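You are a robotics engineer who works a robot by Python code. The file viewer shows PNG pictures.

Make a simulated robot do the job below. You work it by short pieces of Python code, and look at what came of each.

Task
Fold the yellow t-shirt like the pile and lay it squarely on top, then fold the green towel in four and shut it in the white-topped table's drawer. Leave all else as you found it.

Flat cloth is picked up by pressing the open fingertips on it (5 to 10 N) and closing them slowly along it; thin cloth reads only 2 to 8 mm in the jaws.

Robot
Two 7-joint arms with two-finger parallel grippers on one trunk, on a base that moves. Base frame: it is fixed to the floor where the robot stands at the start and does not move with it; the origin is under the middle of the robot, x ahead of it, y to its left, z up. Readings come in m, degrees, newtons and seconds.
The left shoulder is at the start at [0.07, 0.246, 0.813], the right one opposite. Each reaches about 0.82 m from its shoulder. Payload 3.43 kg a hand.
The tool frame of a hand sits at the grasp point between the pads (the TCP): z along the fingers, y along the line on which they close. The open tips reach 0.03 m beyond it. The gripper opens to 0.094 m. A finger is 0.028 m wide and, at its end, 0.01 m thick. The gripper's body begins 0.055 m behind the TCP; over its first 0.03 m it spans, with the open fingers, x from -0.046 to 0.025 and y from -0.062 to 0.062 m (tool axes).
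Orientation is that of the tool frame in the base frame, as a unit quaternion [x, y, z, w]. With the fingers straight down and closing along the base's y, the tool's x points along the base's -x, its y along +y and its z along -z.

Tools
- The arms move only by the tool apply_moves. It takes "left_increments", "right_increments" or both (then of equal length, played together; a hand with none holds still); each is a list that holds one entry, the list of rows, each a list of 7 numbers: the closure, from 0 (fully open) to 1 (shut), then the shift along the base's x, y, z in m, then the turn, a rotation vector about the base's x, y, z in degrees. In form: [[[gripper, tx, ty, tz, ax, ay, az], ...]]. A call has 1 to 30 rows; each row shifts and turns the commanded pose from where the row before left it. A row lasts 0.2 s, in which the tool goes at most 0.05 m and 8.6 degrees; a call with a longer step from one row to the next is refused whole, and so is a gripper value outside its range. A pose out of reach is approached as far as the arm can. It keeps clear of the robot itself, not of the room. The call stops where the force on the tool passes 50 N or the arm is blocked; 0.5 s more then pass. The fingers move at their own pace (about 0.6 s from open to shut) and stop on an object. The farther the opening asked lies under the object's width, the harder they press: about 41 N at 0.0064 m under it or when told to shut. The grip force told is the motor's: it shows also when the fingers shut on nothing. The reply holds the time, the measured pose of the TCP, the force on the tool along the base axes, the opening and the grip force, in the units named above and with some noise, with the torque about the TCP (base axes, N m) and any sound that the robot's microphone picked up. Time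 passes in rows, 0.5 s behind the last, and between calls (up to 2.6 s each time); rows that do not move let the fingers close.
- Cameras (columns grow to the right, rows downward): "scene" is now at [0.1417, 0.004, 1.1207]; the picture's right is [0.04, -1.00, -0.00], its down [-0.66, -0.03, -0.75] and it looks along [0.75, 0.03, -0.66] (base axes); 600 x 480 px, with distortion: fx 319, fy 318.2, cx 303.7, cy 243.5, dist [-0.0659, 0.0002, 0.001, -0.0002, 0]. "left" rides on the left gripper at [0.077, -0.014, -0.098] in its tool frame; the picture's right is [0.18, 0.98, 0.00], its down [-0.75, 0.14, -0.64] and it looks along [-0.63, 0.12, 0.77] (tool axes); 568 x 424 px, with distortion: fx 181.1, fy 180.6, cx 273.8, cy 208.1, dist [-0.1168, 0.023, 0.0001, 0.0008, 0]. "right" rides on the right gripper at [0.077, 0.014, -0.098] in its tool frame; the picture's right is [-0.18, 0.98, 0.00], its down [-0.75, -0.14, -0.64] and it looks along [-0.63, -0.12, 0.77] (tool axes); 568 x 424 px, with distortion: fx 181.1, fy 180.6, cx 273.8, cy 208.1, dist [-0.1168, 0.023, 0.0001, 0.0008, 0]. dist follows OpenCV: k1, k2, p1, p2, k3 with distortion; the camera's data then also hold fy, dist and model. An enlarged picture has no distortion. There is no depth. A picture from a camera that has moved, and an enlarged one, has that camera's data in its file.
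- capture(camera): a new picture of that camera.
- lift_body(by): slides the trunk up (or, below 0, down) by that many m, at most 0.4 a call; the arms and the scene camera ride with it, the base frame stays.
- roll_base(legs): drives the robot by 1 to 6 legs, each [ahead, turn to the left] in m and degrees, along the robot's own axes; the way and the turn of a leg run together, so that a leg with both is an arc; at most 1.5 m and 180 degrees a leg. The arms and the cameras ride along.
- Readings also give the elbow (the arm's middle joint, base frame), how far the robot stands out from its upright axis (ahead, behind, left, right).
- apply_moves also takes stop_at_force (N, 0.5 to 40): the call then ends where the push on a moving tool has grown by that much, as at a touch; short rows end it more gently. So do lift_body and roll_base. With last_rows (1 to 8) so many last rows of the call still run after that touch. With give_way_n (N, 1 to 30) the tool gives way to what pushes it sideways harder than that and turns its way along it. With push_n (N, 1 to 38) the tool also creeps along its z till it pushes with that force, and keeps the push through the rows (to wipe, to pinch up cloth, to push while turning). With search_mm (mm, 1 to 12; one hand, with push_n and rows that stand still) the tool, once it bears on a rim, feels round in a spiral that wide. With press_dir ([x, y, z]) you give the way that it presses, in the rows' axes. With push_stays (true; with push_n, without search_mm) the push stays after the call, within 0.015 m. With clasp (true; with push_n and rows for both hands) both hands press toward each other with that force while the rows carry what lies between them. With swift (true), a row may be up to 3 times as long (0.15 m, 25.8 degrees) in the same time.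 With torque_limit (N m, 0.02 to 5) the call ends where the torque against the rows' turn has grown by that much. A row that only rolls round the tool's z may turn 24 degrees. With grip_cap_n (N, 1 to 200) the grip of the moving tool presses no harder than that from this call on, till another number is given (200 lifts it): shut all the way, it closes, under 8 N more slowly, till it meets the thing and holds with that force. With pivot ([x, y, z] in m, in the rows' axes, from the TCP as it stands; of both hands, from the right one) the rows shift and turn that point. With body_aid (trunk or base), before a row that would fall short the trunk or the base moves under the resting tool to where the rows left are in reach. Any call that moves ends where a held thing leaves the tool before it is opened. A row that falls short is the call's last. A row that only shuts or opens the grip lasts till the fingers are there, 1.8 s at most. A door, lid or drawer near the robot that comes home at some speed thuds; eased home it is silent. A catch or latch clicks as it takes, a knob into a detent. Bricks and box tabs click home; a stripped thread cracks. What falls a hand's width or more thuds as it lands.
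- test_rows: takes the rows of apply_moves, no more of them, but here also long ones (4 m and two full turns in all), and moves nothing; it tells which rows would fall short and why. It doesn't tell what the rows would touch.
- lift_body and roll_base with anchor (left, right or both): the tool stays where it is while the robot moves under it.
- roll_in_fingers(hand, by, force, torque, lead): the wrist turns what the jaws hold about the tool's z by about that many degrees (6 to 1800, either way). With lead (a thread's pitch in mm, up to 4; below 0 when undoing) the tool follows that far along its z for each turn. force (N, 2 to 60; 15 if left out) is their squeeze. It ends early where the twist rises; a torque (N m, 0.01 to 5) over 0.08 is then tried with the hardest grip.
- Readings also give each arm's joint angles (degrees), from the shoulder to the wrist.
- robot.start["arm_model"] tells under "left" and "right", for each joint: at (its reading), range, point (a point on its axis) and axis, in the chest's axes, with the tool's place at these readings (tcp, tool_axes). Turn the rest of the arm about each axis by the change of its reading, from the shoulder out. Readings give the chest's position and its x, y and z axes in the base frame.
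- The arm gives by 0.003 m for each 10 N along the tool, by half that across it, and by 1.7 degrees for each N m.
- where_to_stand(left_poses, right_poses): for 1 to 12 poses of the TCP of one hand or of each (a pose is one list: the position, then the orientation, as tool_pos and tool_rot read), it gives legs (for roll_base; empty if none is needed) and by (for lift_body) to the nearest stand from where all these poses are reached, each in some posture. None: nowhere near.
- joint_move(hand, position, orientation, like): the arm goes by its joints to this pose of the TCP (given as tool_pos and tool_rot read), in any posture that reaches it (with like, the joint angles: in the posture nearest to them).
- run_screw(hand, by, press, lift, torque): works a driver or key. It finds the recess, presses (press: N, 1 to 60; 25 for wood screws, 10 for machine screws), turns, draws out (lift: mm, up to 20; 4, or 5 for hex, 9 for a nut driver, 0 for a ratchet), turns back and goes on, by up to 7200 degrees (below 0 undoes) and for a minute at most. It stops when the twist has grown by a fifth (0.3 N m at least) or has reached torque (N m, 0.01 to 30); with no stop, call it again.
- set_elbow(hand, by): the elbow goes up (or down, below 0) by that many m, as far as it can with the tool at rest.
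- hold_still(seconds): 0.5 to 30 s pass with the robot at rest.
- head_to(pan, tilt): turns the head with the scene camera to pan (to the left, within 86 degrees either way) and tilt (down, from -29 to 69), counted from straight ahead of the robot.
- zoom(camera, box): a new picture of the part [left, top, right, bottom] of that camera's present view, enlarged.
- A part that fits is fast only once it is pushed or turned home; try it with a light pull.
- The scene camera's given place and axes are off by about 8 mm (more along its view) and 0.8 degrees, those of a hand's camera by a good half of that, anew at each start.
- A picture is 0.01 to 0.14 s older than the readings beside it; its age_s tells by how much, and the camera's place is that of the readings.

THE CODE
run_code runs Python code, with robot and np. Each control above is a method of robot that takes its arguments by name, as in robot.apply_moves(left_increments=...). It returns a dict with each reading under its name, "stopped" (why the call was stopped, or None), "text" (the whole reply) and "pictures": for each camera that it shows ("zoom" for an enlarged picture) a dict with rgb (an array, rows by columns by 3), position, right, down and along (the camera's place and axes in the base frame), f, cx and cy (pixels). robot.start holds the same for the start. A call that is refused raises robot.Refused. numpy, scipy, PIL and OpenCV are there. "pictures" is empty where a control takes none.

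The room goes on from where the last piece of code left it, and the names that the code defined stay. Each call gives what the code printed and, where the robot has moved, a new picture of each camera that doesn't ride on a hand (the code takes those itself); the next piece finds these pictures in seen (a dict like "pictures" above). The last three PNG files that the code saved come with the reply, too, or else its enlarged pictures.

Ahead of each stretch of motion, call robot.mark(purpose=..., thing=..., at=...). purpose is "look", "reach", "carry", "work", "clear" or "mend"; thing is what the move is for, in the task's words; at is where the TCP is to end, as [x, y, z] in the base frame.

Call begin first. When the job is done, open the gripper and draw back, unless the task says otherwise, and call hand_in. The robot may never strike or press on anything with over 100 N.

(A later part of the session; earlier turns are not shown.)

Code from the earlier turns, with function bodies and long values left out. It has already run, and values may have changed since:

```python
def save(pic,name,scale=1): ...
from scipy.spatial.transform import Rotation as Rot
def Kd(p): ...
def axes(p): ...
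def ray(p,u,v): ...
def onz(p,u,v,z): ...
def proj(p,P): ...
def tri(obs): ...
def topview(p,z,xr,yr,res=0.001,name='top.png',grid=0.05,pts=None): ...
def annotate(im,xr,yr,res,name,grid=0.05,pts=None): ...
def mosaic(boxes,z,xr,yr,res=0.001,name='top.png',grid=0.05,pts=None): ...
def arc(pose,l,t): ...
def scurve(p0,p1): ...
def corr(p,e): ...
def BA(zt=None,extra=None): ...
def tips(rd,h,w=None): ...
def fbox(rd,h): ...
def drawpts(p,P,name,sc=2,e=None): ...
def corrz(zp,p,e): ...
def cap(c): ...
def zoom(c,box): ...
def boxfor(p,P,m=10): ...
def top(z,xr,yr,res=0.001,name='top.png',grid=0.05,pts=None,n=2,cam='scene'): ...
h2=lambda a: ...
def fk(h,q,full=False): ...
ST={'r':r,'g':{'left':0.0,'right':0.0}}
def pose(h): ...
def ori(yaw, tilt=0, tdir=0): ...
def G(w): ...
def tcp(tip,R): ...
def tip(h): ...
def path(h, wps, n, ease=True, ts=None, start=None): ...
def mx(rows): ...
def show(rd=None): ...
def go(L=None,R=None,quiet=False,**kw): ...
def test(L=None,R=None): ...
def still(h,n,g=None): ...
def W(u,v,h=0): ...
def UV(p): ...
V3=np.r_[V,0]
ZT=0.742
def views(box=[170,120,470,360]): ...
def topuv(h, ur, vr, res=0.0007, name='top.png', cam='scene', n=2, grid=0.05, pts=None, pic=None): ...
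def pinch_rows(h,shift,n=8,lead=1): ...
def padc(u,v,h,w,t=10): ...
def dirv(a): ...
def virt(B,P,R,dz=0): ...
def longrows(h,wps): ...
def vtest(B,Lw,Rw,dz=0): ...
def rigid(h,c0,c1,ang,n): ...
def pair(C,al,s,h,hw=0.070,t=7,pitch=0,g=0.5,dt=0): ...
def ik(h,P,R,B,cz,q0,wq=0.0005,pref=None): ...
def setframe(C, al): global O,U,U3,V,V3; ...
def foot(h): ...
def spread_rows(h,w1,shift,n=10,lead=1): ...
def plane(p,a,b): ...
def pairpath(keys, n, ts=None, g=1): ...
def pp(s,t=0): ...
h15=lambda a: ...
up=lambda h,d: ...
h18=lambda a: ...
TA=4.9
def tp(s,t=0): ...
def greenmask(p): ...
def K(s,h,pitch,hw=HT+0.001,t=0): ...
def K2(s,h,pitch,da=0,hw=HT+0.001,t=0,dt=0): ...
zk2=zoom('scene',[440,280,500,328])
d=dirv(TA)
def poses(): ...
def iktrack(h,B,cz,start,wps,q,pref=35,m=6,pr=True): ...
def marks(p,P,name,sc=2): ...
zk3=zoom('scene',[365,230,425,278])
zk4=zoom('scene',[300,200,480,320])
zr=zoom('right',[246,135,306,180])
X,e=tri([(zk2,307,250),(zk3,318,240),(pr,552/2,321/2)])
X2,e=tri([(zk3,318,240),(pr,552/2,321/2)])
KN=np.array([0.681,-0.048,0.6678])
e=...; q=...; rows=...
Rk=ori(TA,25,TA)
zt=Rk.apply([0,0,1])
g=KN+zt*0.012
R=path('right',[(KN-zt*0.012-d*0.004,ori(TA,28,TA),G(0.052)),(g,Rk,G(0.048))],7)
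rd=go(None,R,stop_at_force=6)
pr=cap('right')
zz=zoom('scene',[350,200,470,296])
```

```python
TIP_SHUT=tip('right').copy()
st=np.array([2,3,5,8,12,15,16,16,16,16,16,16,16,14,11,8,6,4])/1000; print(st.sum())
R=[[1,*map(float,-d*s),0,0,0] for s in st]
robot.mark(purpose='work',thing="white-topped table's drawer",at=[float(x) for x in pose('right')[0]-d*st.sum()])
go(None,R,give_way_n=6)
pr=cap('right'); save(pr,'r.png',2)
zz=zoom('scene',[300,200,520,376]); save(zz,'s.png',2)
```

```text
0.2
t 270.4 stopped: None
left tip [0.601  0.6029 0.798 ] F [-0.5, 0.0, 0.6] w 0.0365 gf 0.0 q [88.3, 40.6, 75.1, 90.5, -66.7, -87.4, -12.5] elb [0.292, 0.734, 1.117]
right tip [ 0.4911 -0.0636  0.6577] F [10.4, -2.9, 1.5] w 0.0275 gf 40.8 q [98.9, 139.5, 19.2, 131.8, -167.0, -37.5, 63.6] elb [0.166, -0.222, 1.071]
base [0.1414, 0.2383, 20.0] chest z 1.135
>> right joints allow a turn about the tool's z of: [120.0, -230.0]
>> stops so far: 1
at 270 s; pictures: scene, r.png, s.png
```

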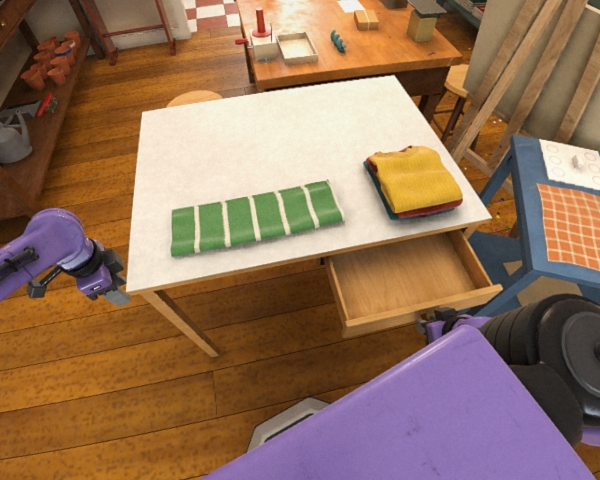

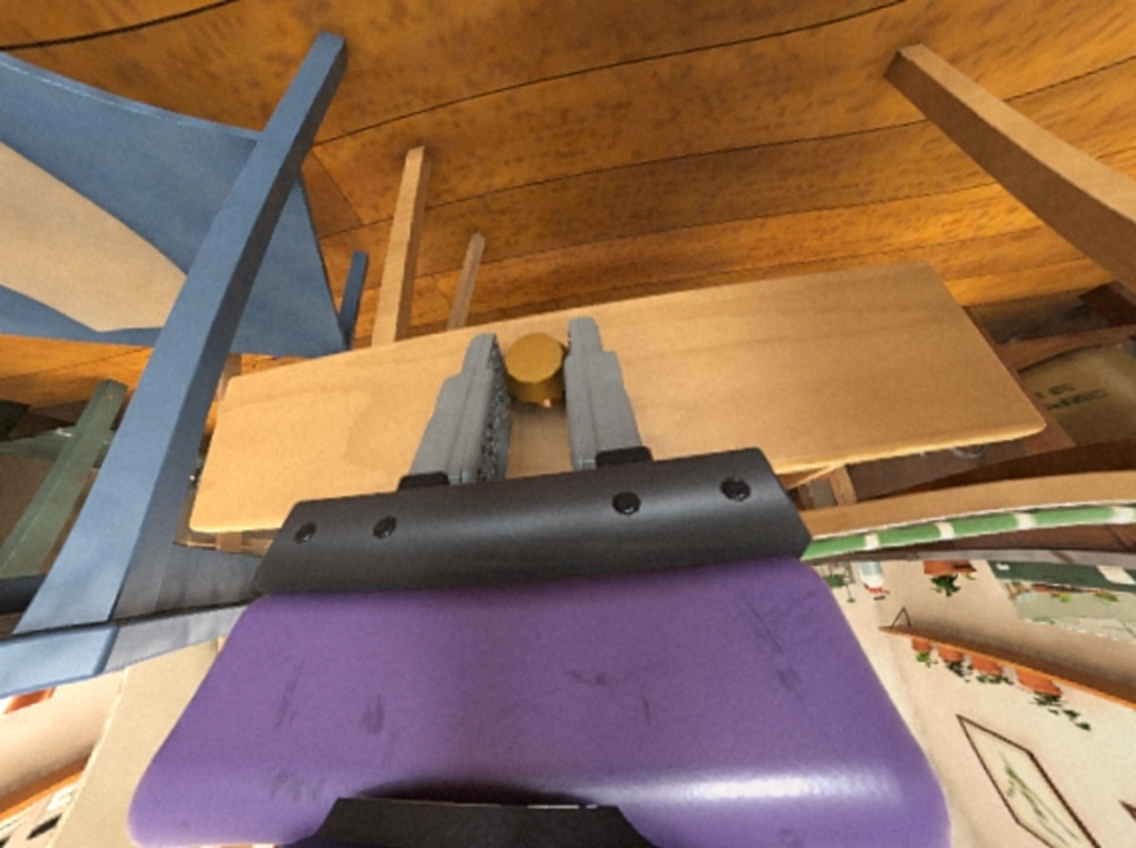

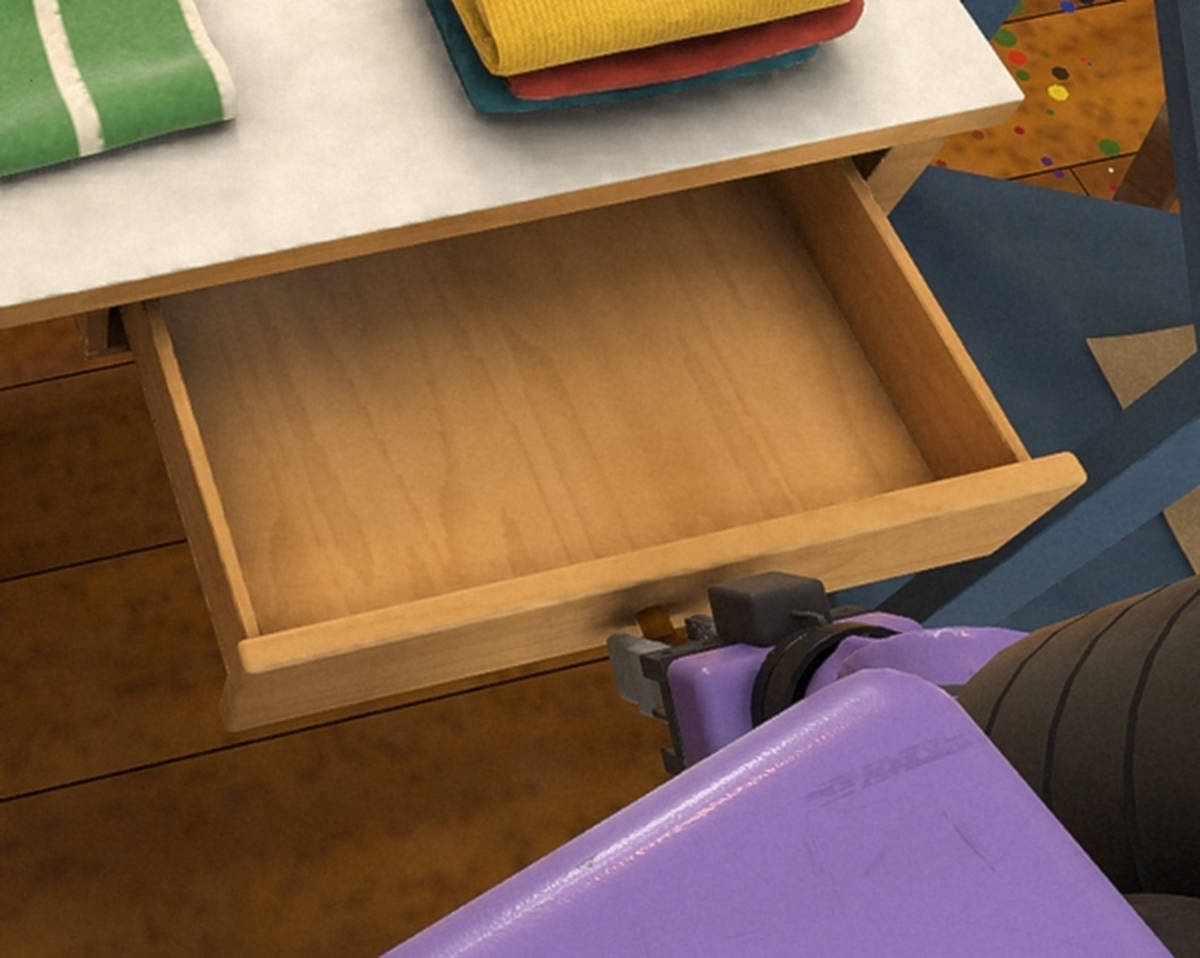

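```python
for n,(u,v),z_ in [('front top L in',(240,642),0.717),('front top R in',(1070,452),0.717),('front top L out',(245,672),0.717),('front top R out',(1086,478),0.717)]:
    print(n,UV(onz(zz,u/2,v/2,z_)))
X,e=tri([(pr,1045/2,428/2),(zz,245/2,672/2)]); print('TL',X,e,UV(X))
X,e=tri([(pr,191/2,530/2),(zz,1086/2,478/2)]); print('TR',X,e,UV(X))
for z_ in (0.70,0.705,0.71):
    print(z_,'side L in',UV(onz(zz,259/2,635/2,z_)),UV(onz(zz,157/2,300/2,z_)),'side R in',UV(onz(zz,1019/2,460/2,z_)),UV(onz(zz,838/2,160/2,z_)))
for z_ in (0.625,0.63,0.635,0.64):
    print(z_,'floor R',UV(onz(zz,936/2,478/2,z_)),UV(onz(zz,765/2,178/2,z_)))
p0,R0=pose('right'); kn=tip('right')-R0.apply([0,0,0.011])
for pit in (25,19,15):
    R1=ori(TA,pit,TA); rows=path('right',[(kn-d*0.055+R1.apply([0,0,0.011]),R1,1)],7); print(pit); test(None,rows)
    print(ik('right',kn-d*0.055+R1.apply([0,0,0.011]),R1,(0.1414,0.2383,20),1.135,np.array(ST['r']['right_joint angles'])))
```

```text
front top L in [-0.1723 -0.1566]
front top R in [-0.1718 -0.5471]
front top L out [-0.1852 -0.1549]
front top R out [-0.1849 -0.5471]
TL [0.4933 0.1333 0.7106] [0.000793399913757897, 0.000793399913757996] [-0.1828 -0.1567]
TR [ 0.5268 -0.2584  0.7124] [0.0010945384778371194, 0.0010945384778371049] [-0.1828 -0.5498]
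0.7 side L in [-0.1662 -0.1689] [ 0.0068 -0.1698] side R in [-0.1652 -0.535 ] [ 0.0077 -0.5337]
0.705 side L in [-0.1676 -0.1679] [ 0.0041 -0.1688] side R in [-0.1667 -0.5314] [ 0.005  -0.5301]
0.71 side L in [-0.1691 -0.1669] [ 0.0014 -0.1678] side R in [-0.1682 -0.5278] [ 0.0023 -0.5264]
0.625 floor R [-0.1426 -0.5432] [ 0.0462 -0.5418]
0.63 floor R [-0.1441 -0.5399] [ 0.0435 -0.5385]
0.635 floor R [-0.1456 -0.5365] [ 0.0408 -0.5352]
0.64 floor R [-0.1471 -0.5332] [ 0.0381 -0.5319]
25
R (np.float64(0.0095), np.float64(0.39))
right hand would fall short: row 6 (row 6: joint 2, 5 at its end (1 is at the shoulder); short by 0.011 m and 0.0 degrees; another posture of the arm reaches the last pose; with body_aid the robot looks for a place from which the rows are in reach)
(array([  96.,  146.,   19.,  134., -163.,  -38.,   55.]), 0.0038, array([ 0.133, -0.208,  1.077]))
19
R (np.float64(0.0092), np.float64(1.43))
every row is in reach
(array([  95.,  139.,   20.,  135., -156.,  -45.,   59.]), 0.0, array([ 0.161, -0.225,  1.081]))
15
R (np.float64(0.0089), np.float64(2.13))
every row is in reach
(array([  97.,  139.,   21.,  135., -147.,  -51.,   55.]), 0.0, array([ 0.164, -0.225,  1.074]))
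at 270 s; pictures: scene
```

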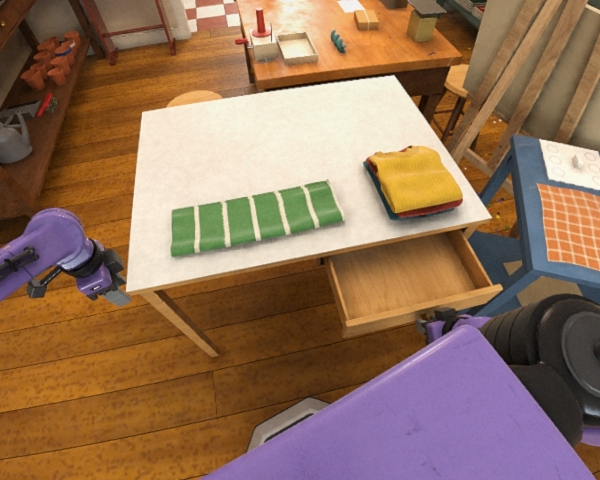

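```python
R1=ori(TA,18,TA); R=path('right',[(kn-d*0.055+R1.apply([0,0,0.011])+V3*-0.0005,R1,1)],7)
robot.mark(purpose='work',thing="white-topped table's drawer",at=[float(x) for x in pose('right')[0]-d*0.055])
go(None,R,stop_at_force=14)
pr=cap('right'); save(pr,'r.png',2)
zz=zoom('scene',[300,200,520,376]); save(zz,'s.png',2)
```

```text
t 273.3 stopped: None
left tip [0.6009 0.6031 0.798 ] F [-0.3, -0.3, 0.3] w 0.0365 gf 0.0 q [88.3, 40.6, 75.1, 90.5, -66.7, -87.4, -12.5] elb [0.291, 0.734, 1.117]
right tip [ 0.4377 -0.0684  0.6575] F [9.4, 2.8, 0.1] w 0.0277 gf 40.9 q [91.9, 140.4, 20.6, 135.2, -160.3, -41.4, 60.0] elb [0.157, -0.222, 1.097]
base [0.1414, 0.2383, 20.0] chest z 1.1348
>> right joints allow a turn about the tool's z of: [120.0, -250.0]
>> stops so far: 1
at 273 s; pictures: scene, r.png, s.png
```

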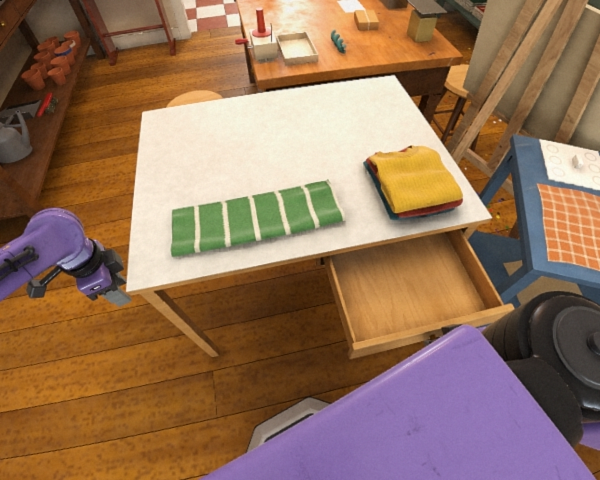

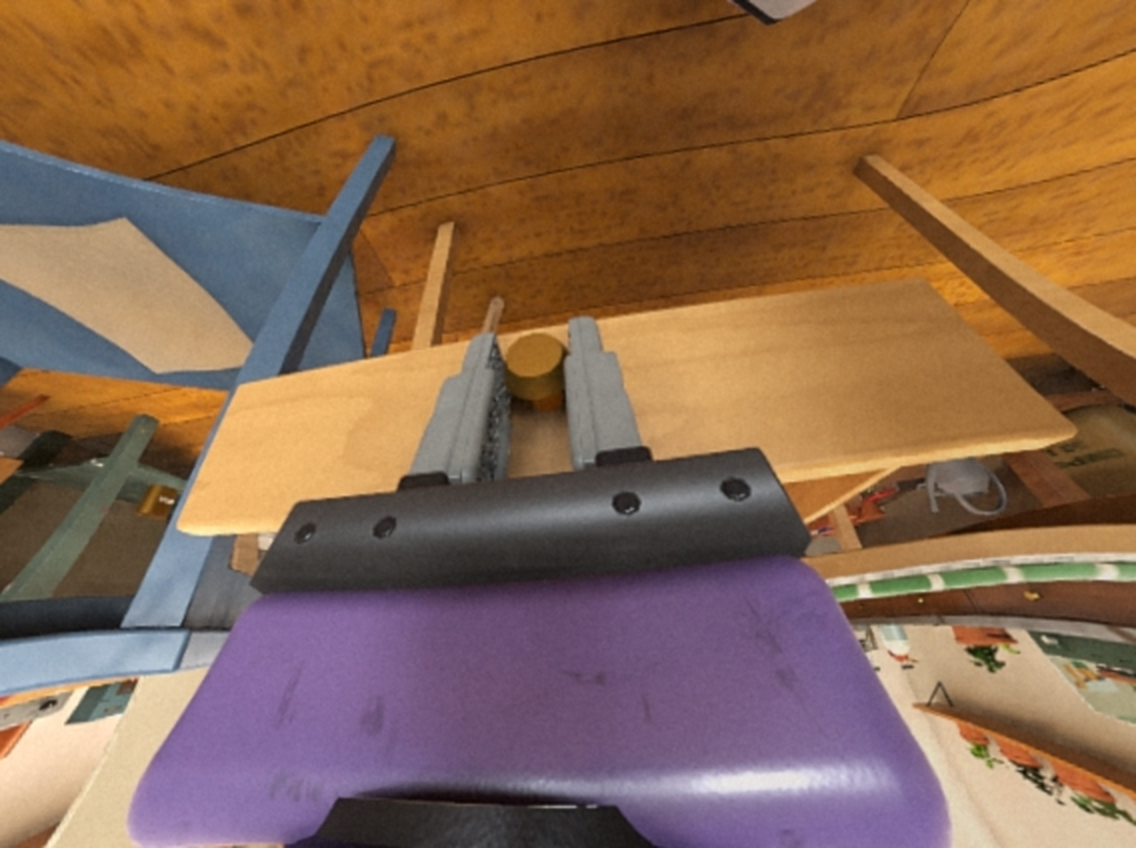

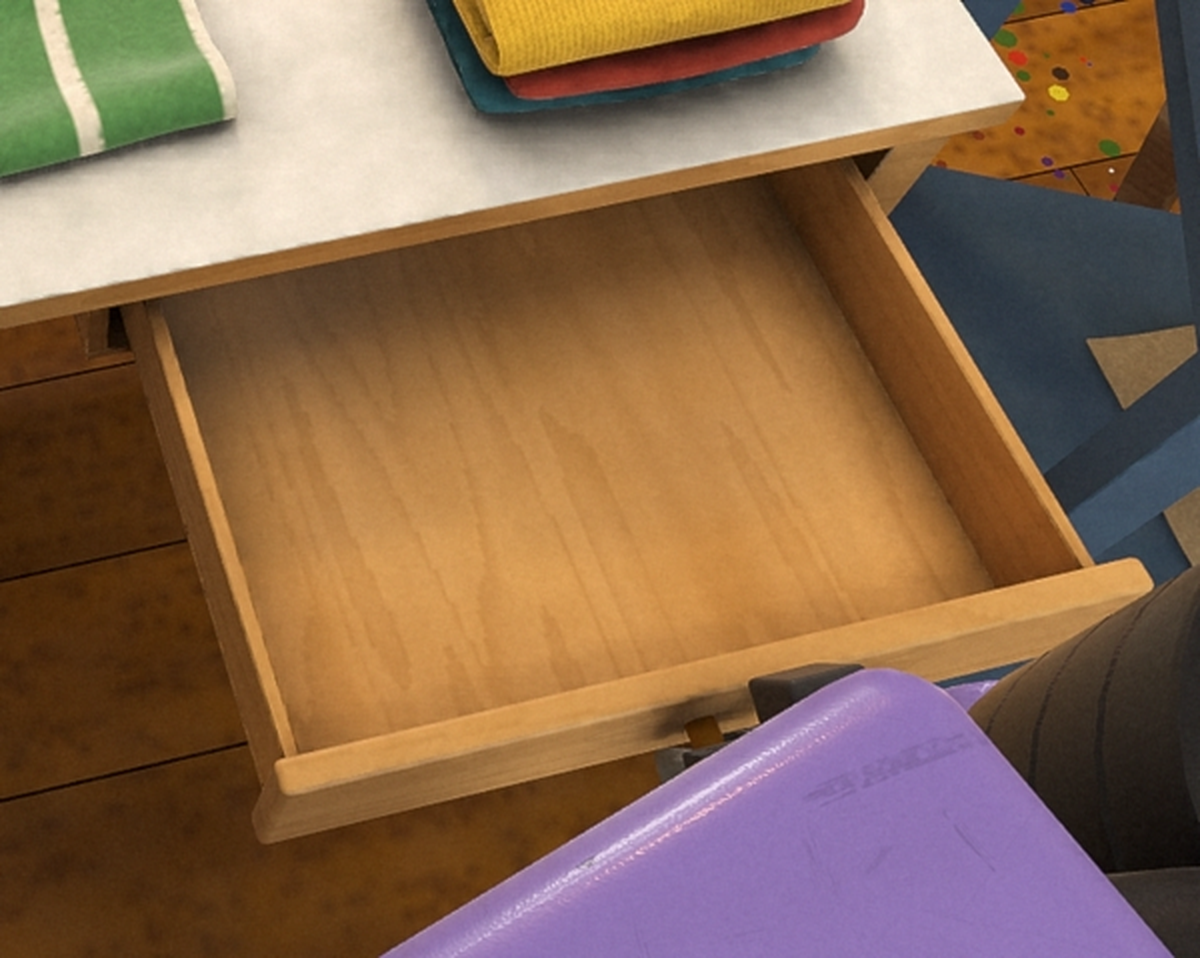

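```python
topuv(0.005,(-0.28,0.28),(0.02,0.27),0.0005,'top.png',n=2)
TM=np.r_[tp(0.138,-0.0025),ZT]
t0=tip('right'); Rv=ori(TA)
wps=[(t0-d*0.006+[0,0,0.012],ori(TA,15,TA),G(0.055)),
     (t0-d*0.006+[0,0,0.075],ori(TA,12,TA+75),G(0.06)),
     (np.array([0.52,-0.02,0.775]),ori(TA,8,TA+90),G(0.06)),
     (np.array([0.68,0.16,0.80]),ori(TA,3,TA+90),G(0.06)),
     (TM+[-0.012,-0.02,0.045],Rv,G(0.06)),(TM+[0,0,0.018],Rv,G(0.06))]
R=path('right',wps,24,ts=[3,7,10.5,15.5,21,24]); test(None,R)
iktrack('right',(0.1414,0.2383,20),1.135,(t0,pose('right')[1]),[(i,w[0],w[1]) for i,w in enumerate(wps)],np.array(ST['r']['right_joint angles']),pref=None)
```

```text
R (np.float64(0.0605), np.float64(4.65))
every row is in reach
   0 [  95.  140.   24.  137. -146.  -51.   55.] 0.0 [ 0.16  -0.225  1.085]
   1 [ 87. 140.  47. 140. -98. -63.  35.] 0.0 [ 0.165 -0.231  1.121]
   2 [ 131.  140.   33.  138.  -86. -113.   64.] 0.0 [ 0.225 -0.205  0.972]
   3 [ 169.  143.    0.  128. -105. -109.   73.] 0.0925 [ 0.336 -0.137  0.896]
   4 [ 169.  146.   -9.  123. -129.  -74.   61.] 0.2183 [ 0.329 -0.124  0.885]
   5 [ 169.  146.  -11.  120. -133.  -69.   60.] 0.2333 [ 0.328 -0.123  0.885]
  worst 0.2333 min q2 99
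at 273 s; pictures: scene, top.png
```

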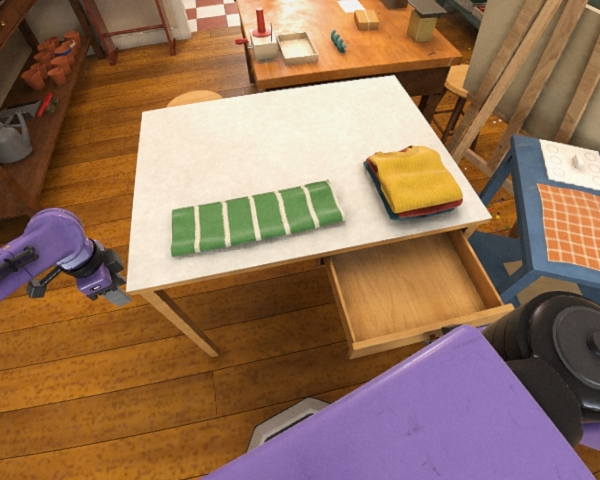

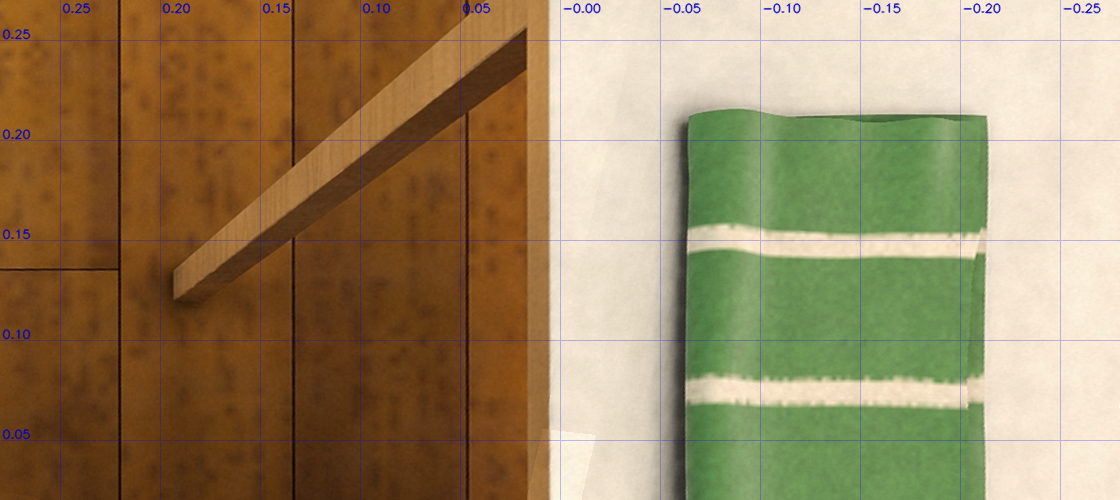

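```python
topuv(0.005,(0.02,0.27),(-0.28,0.28),0.0005,'top.png',n=2)
R=path('right',wps,25,ts=[2.5,6.5,10,16.5,22,24]); test(None,R)
```

```text
R (np.float64(0.043), np.float64(4.44))
every row is in reach
at 273 s; pictures: scene, top.png
```

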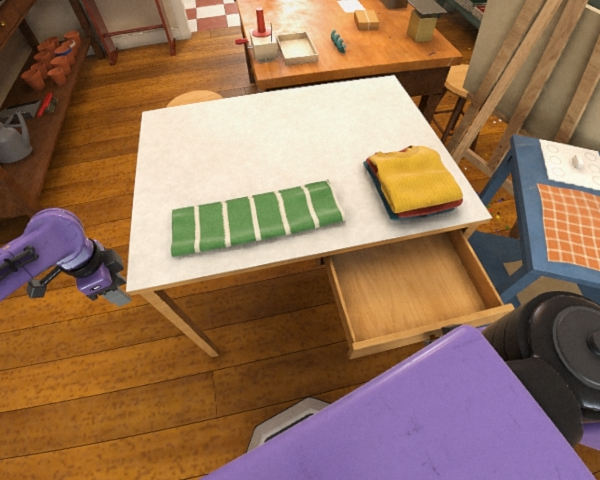

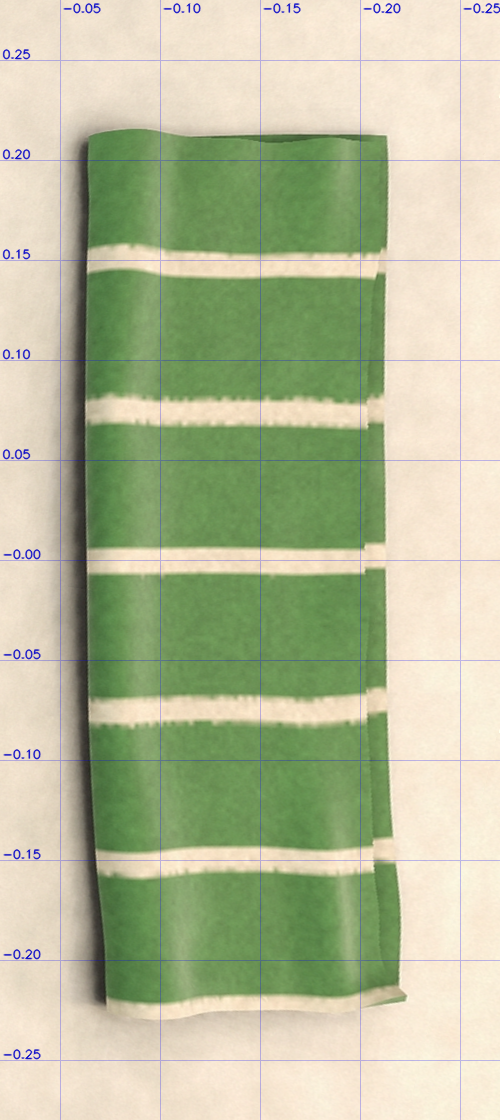

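```python
TM=np.r_[tp(0.135,-0.005),ZT]
wps[-2]=(TM+[-0.012,-0.02,0.05],Rv,G(0.06)); wps[-1]=(TM+[0,0,0.024],Rv,G(0.06))
ST['g']['right']=G(0.05)
R=[[G(0.05),0,0,0,0,0,0]]+path('right',wps,25,ts=[2.5,6.5,10,16.5,22,24])
robot.mark(purpose='reach',thing='green towel',at=[float(x) for x in TM+[0,0,0.034]])
go(None,R)
pr=cap('right'); save(pr,'r.png',2)
topuv(0.005,(0.02,0.27),(-0.28,0.28),0.0005,'top.png',cam='right',pic=pr,pts=[UV(tip('right'))])
```

```text
t 280.1 stopped: None
left tip [0.6    0.6032 0.7986] F [-0.1, 0.2, 0.3] w 0.0365 gf 0.1 q [88.3, 40.6, 75.1, 90.5, -66.7, -87.4, -12.5] elb [0.291, 0.734, 1.117]
right tip [0.7907 0.3101 0.7663] F [-0.2, 0.2, 0.7] w 0.0598 gf 0.0 q [78.0, 22.4, 86.1, 58.7, -68.0, -92.0, 80.0] elb [0.578, 0.048, 1.072]
base [0.1414, 0.2383, 20.0] chest z 1.1346
>> right joints allow a turn about the tool's z of: [100.0, -250.0]
>> stops so far: 1
at 280 s; pictures: scene, r.png, top.png
```

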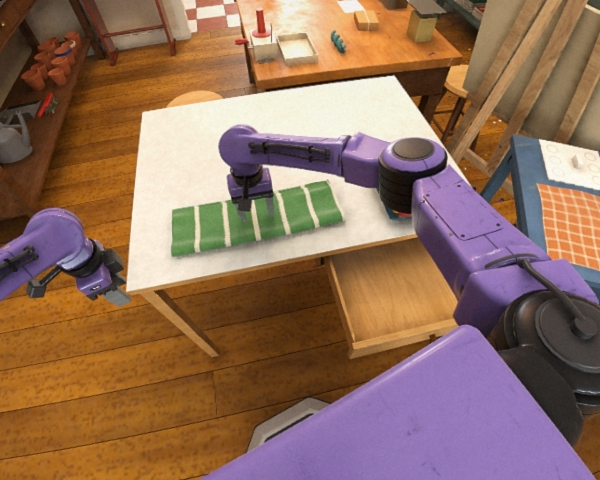

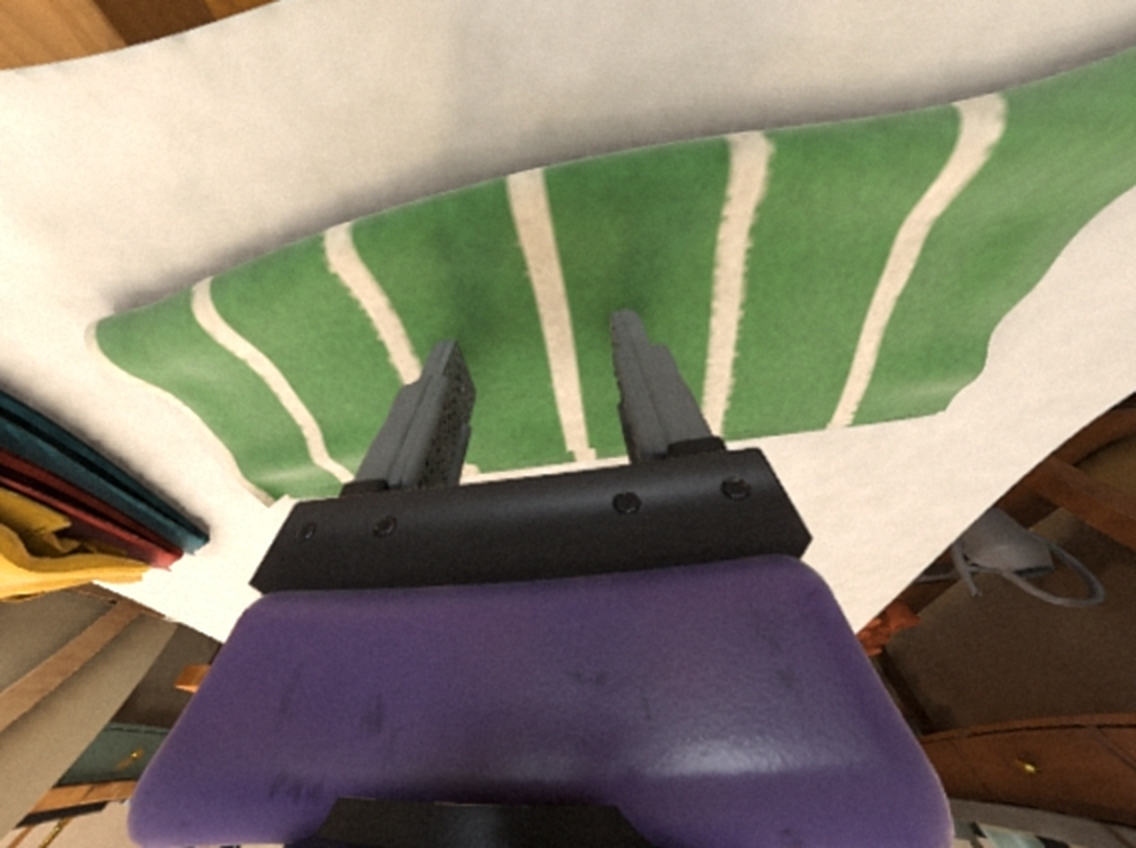

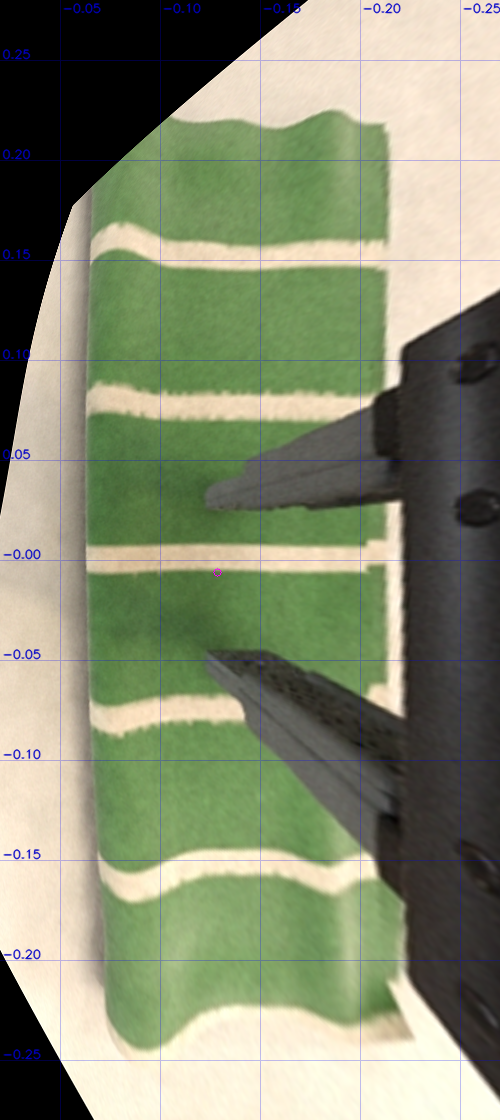

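```python
TM=np.r_[tp(0.135,-0.005),ZT]
robot.mark(purpose='reach',thing='green towel',at=[float(x) for x in TM+[0,0,0.035]])
R=path('right',[(TM+[0,0,0.0075],Rv,G(0.06))],4)
go(None,R,quiet=True)
print(ST['r']['right_wrist_force'],tip('right'))
robot.mark(purpose='work',thing='green towel',at=[float(x) for x in TM+[0,0,0.035]])
go(None,still('right',4)+pinch_rows('right',[0,0,0],n=10,lead=0),push_n=7)
pr=cap('right'); save(pr,'r.png',2)
zz=zoom('scene',[160,150,360,290]); save(zz,'s.png',2)
```

```text
[-0.7, 0.4, 3.2] [0.7965 0.3121 0.7501]
t 285.1 stopped: None
left tip [0.5993 0.6031 0.7991] F [-0.1, 0.2, 0.0] w 0.0365 gf 0.1 q [88.3, 40.6, 75.1, 90.5, -66.7, -87.4, -12.5] elb [0.291, 0.734, 1.117]
right tip [0.7973 0.3117 0.7486] F [-0.1, -0.3, 8.0] w 0.0095 gf 41.0 q [76.7, 20.3, 85.0, 54.6, -69.4, -88.6, 76.3] elb [0.576, 0.058, 1.065]
base [0.1414, 0.2383, 20.0] chest z 1.1346
>> right joints allow a turn about the tool's z of: [100.0, -240.0]
>> stops so far: 1
at 285 s; pictures: scene, r.png, s.png
```

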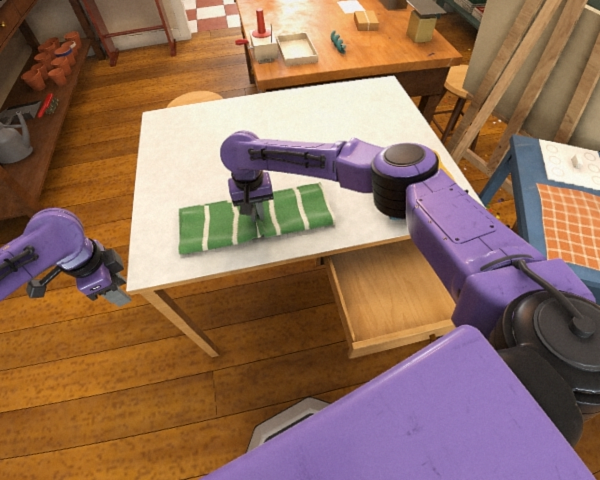

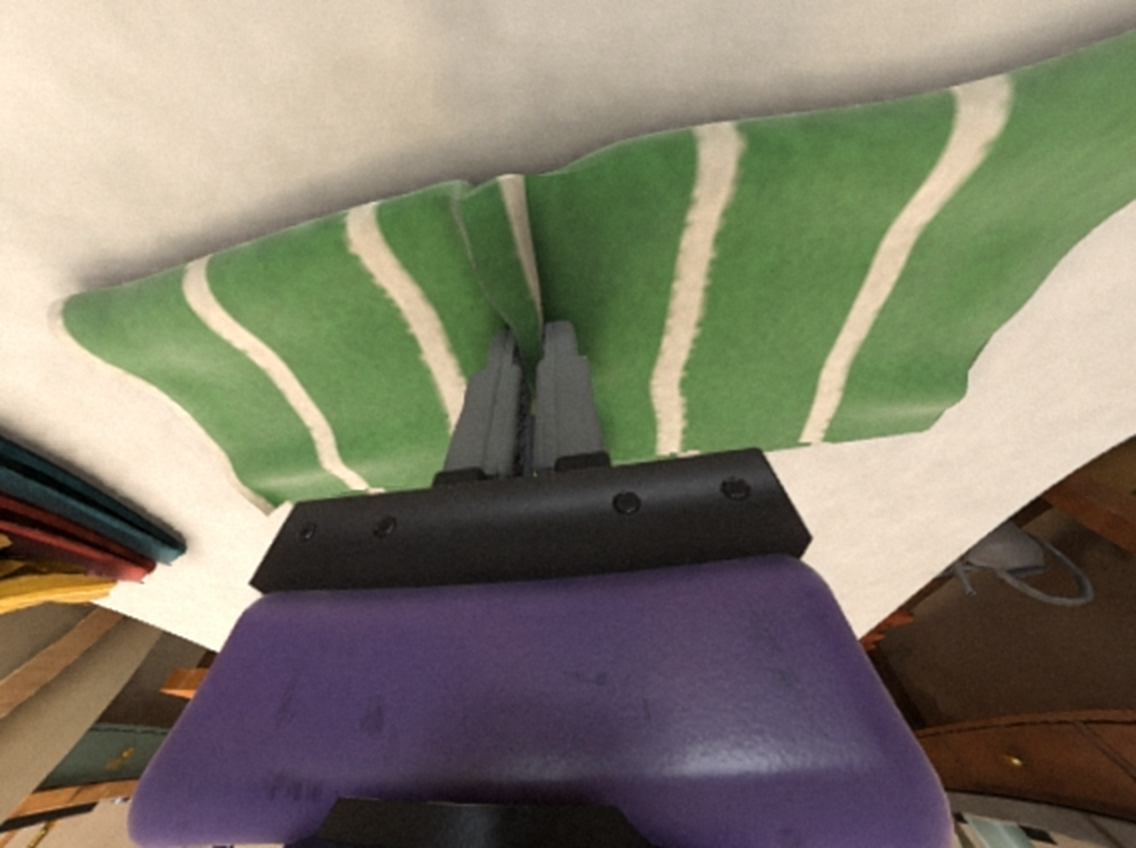

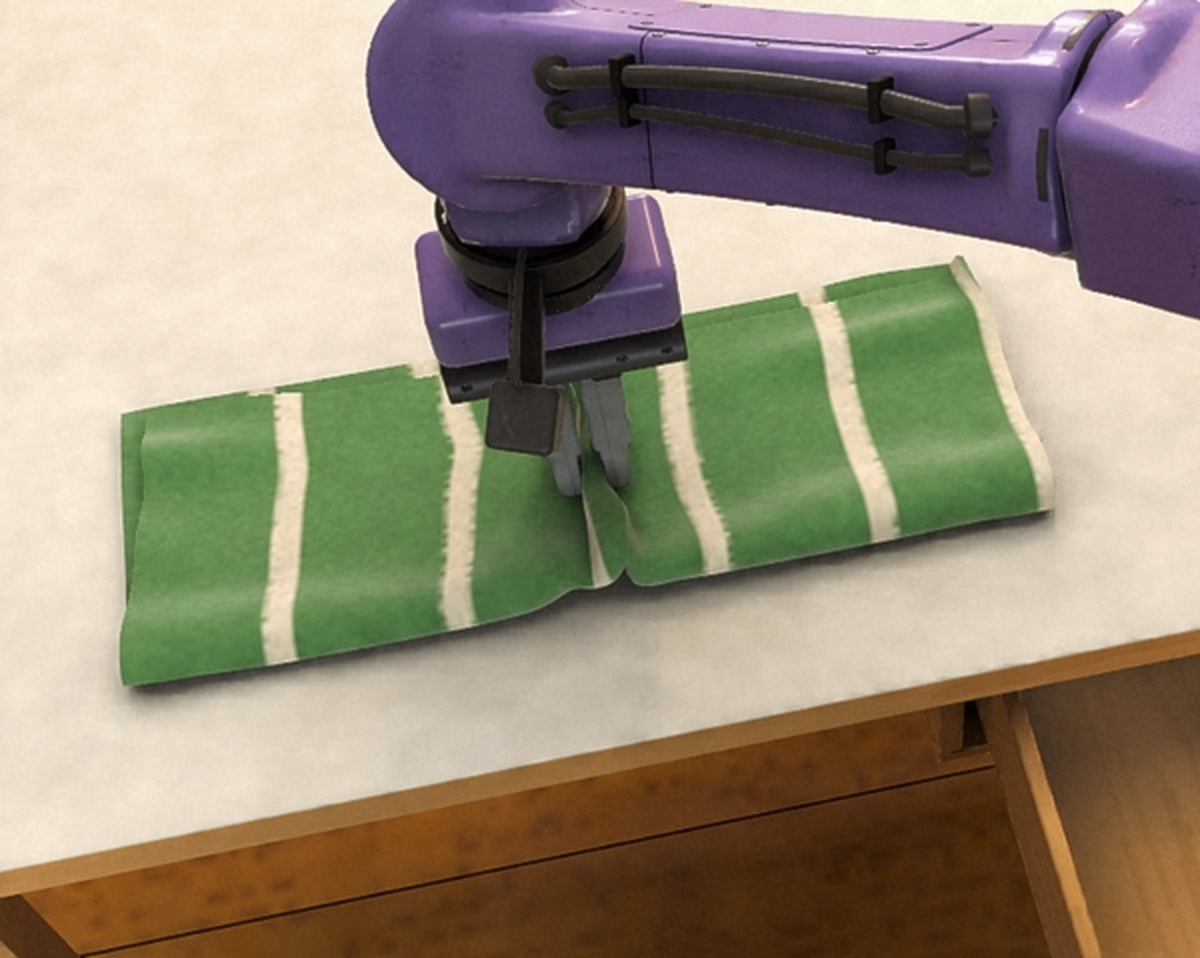

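```python
P1=np.r_[tp(0.10,-0.015),ZT+0.228]
R=path('right',[(np.r_[tp(0.128,-0.005),ZT+0.11],Rv,1),(P1,Rv,1)],14); test(None,R)
robot.mark(purpose='work',thing='green towel',at=[float(x) for x in tcp(P1,Rv)])
go(None,R)
pr=cap('right'); save(pr,'r.png',2)
zz=zoom('scene',[170,110,340,270]); save(zz,'s.png',2)
pl=cap('left'); save(pl,'l.png',2)
```

```text
R (np.float64(0.0199), np.float64(0.08))
every row is in reach
t 288.3 stopped: None
left tip [0.6001 0.6032 0.7985] F [0.1, -0.2, 0.2] w 0.0365 gf 0.1 q [88.3, 40.6, 75.1, 90.5, -66.7, -87.4, -12.5] elb [0.291, 0.734, 1.117]
right tip [0.7635 0.299  0.9672] F [0.3, 0.0, -0.8] w 0.0092 gf 40.0 q [98.7, 32.2, 87.4, 77.7, -46.5, -113.6, 98.4] elb [0.5799, 0.0, 1.17]
base [0.1414, 0.2383, 20.0] chest z 1.1348
>> right joints allow a turn about the tool's z of: [130.0, -290.0]
>> stops so far: 1
at 290 s; pictures: scene, r.png, s.png, l.png
```

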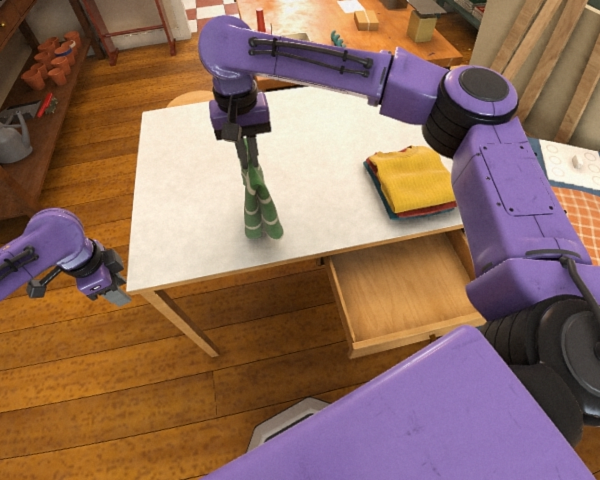

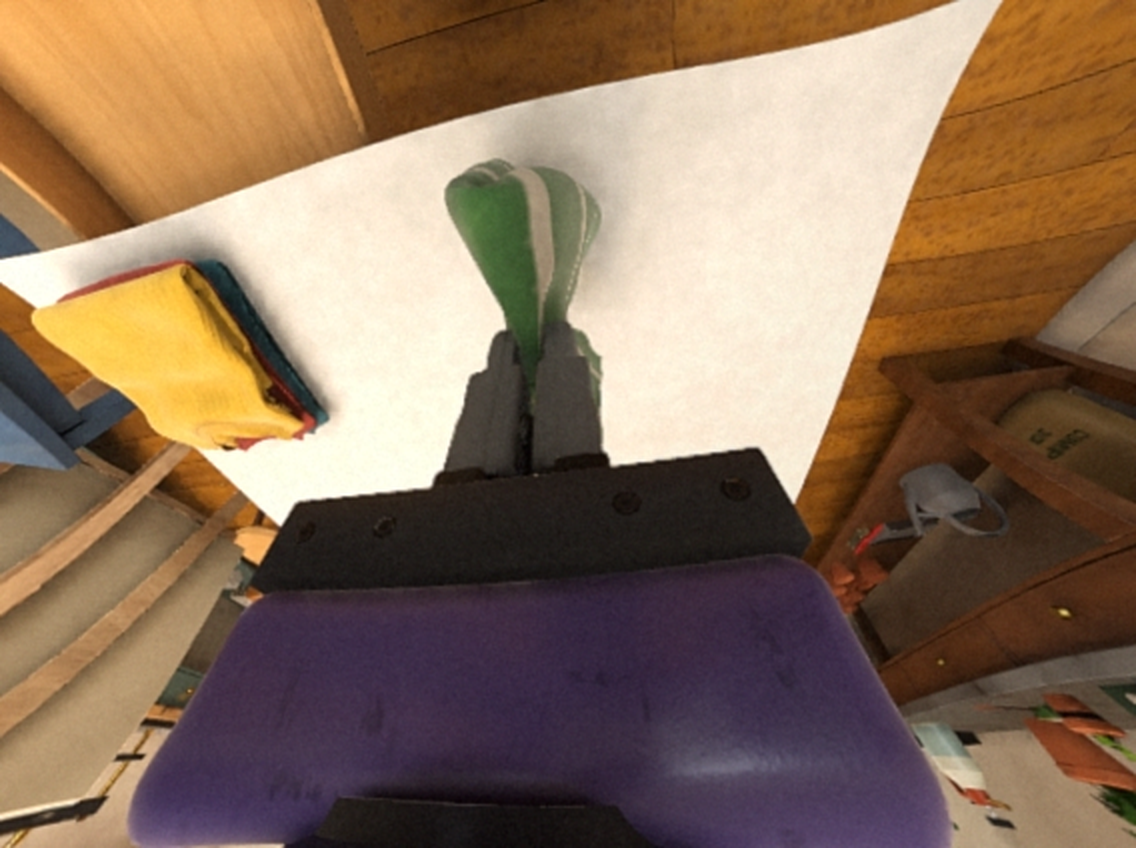

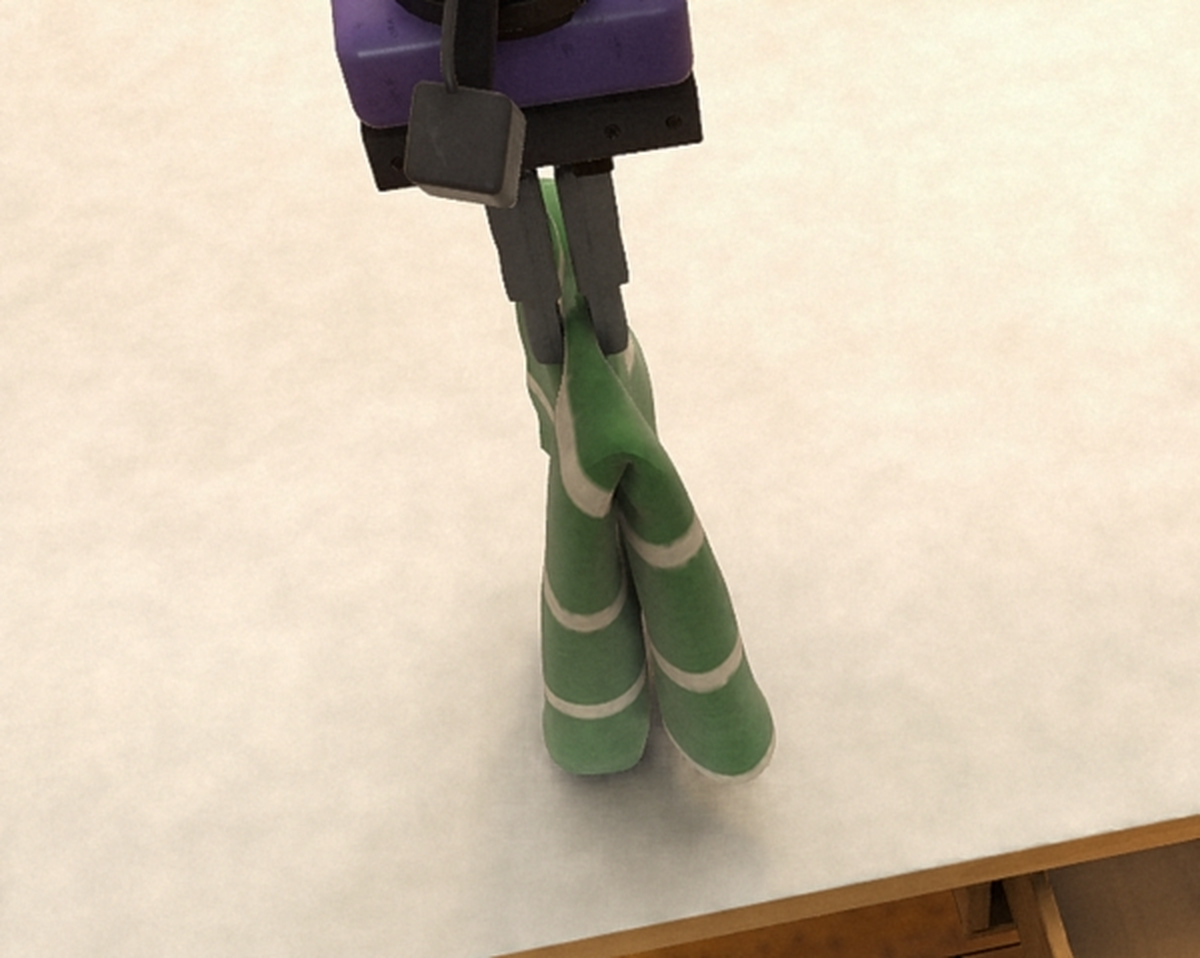

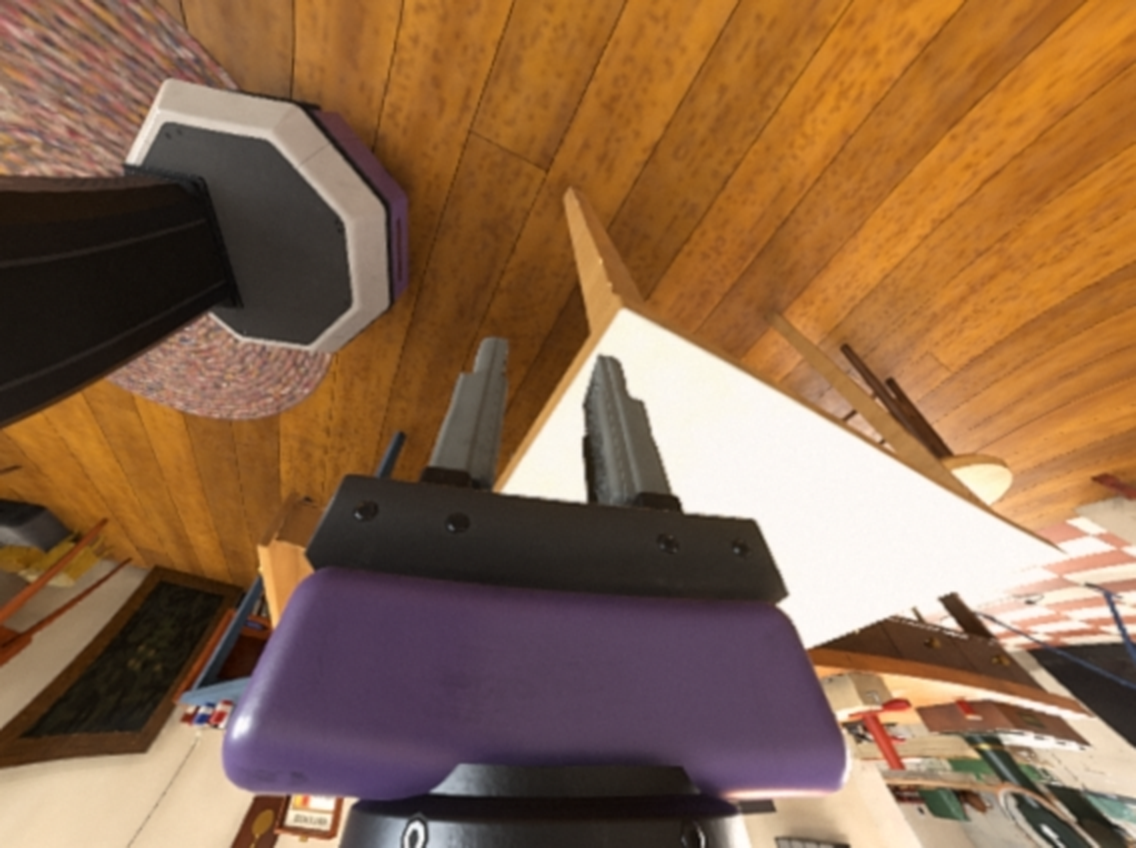

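```python
for u,v in [(595,772),(735,780),(545,450)]:
    print([np.round(UV(onz(zz,u/2,v/2,z_)),3) for z_ in (0.755,0.77,0.785)])
print(UV(onz(pr,601/2,358/2,0.775)),UV(onz(pr,600/2,215/2,0.77)),UV(onz(pr,490/2,160/2,0.77)), UV(tip('right')))
def D(s,t,z,tilt=0,g=1): return (np.r_[tp(s,t),z],ori(TA,tilt,TA+90),g)
wps=[D(-0.02,-0.035,0.962,2),D(-0.102,-0.085,0.925,6),D(-0.110,-0.16,0.865,12),D(-0.110,-0.25,0.808,20),D(-0.110,-0.34,0.738,27),D(-0.110,-0.39,0.685,30)]
R=path('right',wps,30); test(None,R)
```

```text
[array([0.067, 0.013]), array([0.057, 0.012]), array([0.046, 0.011])]
[array([ 0.05 , -0.044]), array([ 0.04 , -0.043]), array([ 0.03 , -0.043])]
[array([0.252, 0.011]), array([0.238, 0.01 ]), array([0.223, 0.01 ])]
[0.2245 0.0199] [0.0899 0.0339] [ 0.0335 -0.0443] [ 0.1007 -0.0147]
R (np.float64(0.0263), np.float64(1.69))
every row is in reach
at 290 s; pictures: scene
```

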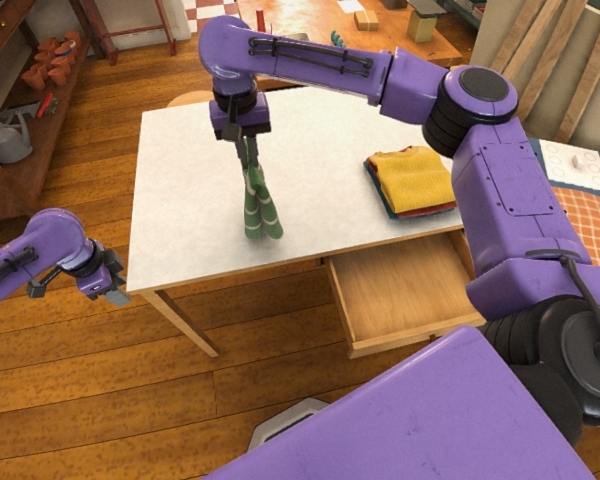

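```python
z1=zoom('right',[215,70,335,220]); save(z1,'z1.png',2)
z2=zoom('scene',[225,140,295,200]); save(z2,'z2.png',1.5)
X,e=tri([(zz,545/2,450/2),(pr,601/2,358/2)]); print(X,e,UV(X))
X,e=tri([(zz,735/2,778/2),(pr,490/2,163/2)]); print(X,e,UV(X))
```

```text
[0.8687 0.3365 0.8004] [0.004917683561845311, 0.0049176835618452795] [0.2087 0.0137]
[0.7008 0.2648 0.7785] [0.00030691230685158435, 0.00030691230685164165] [ 0.0352 -0.0433]
at 290 s; pictures: z1.png, z2.png
```

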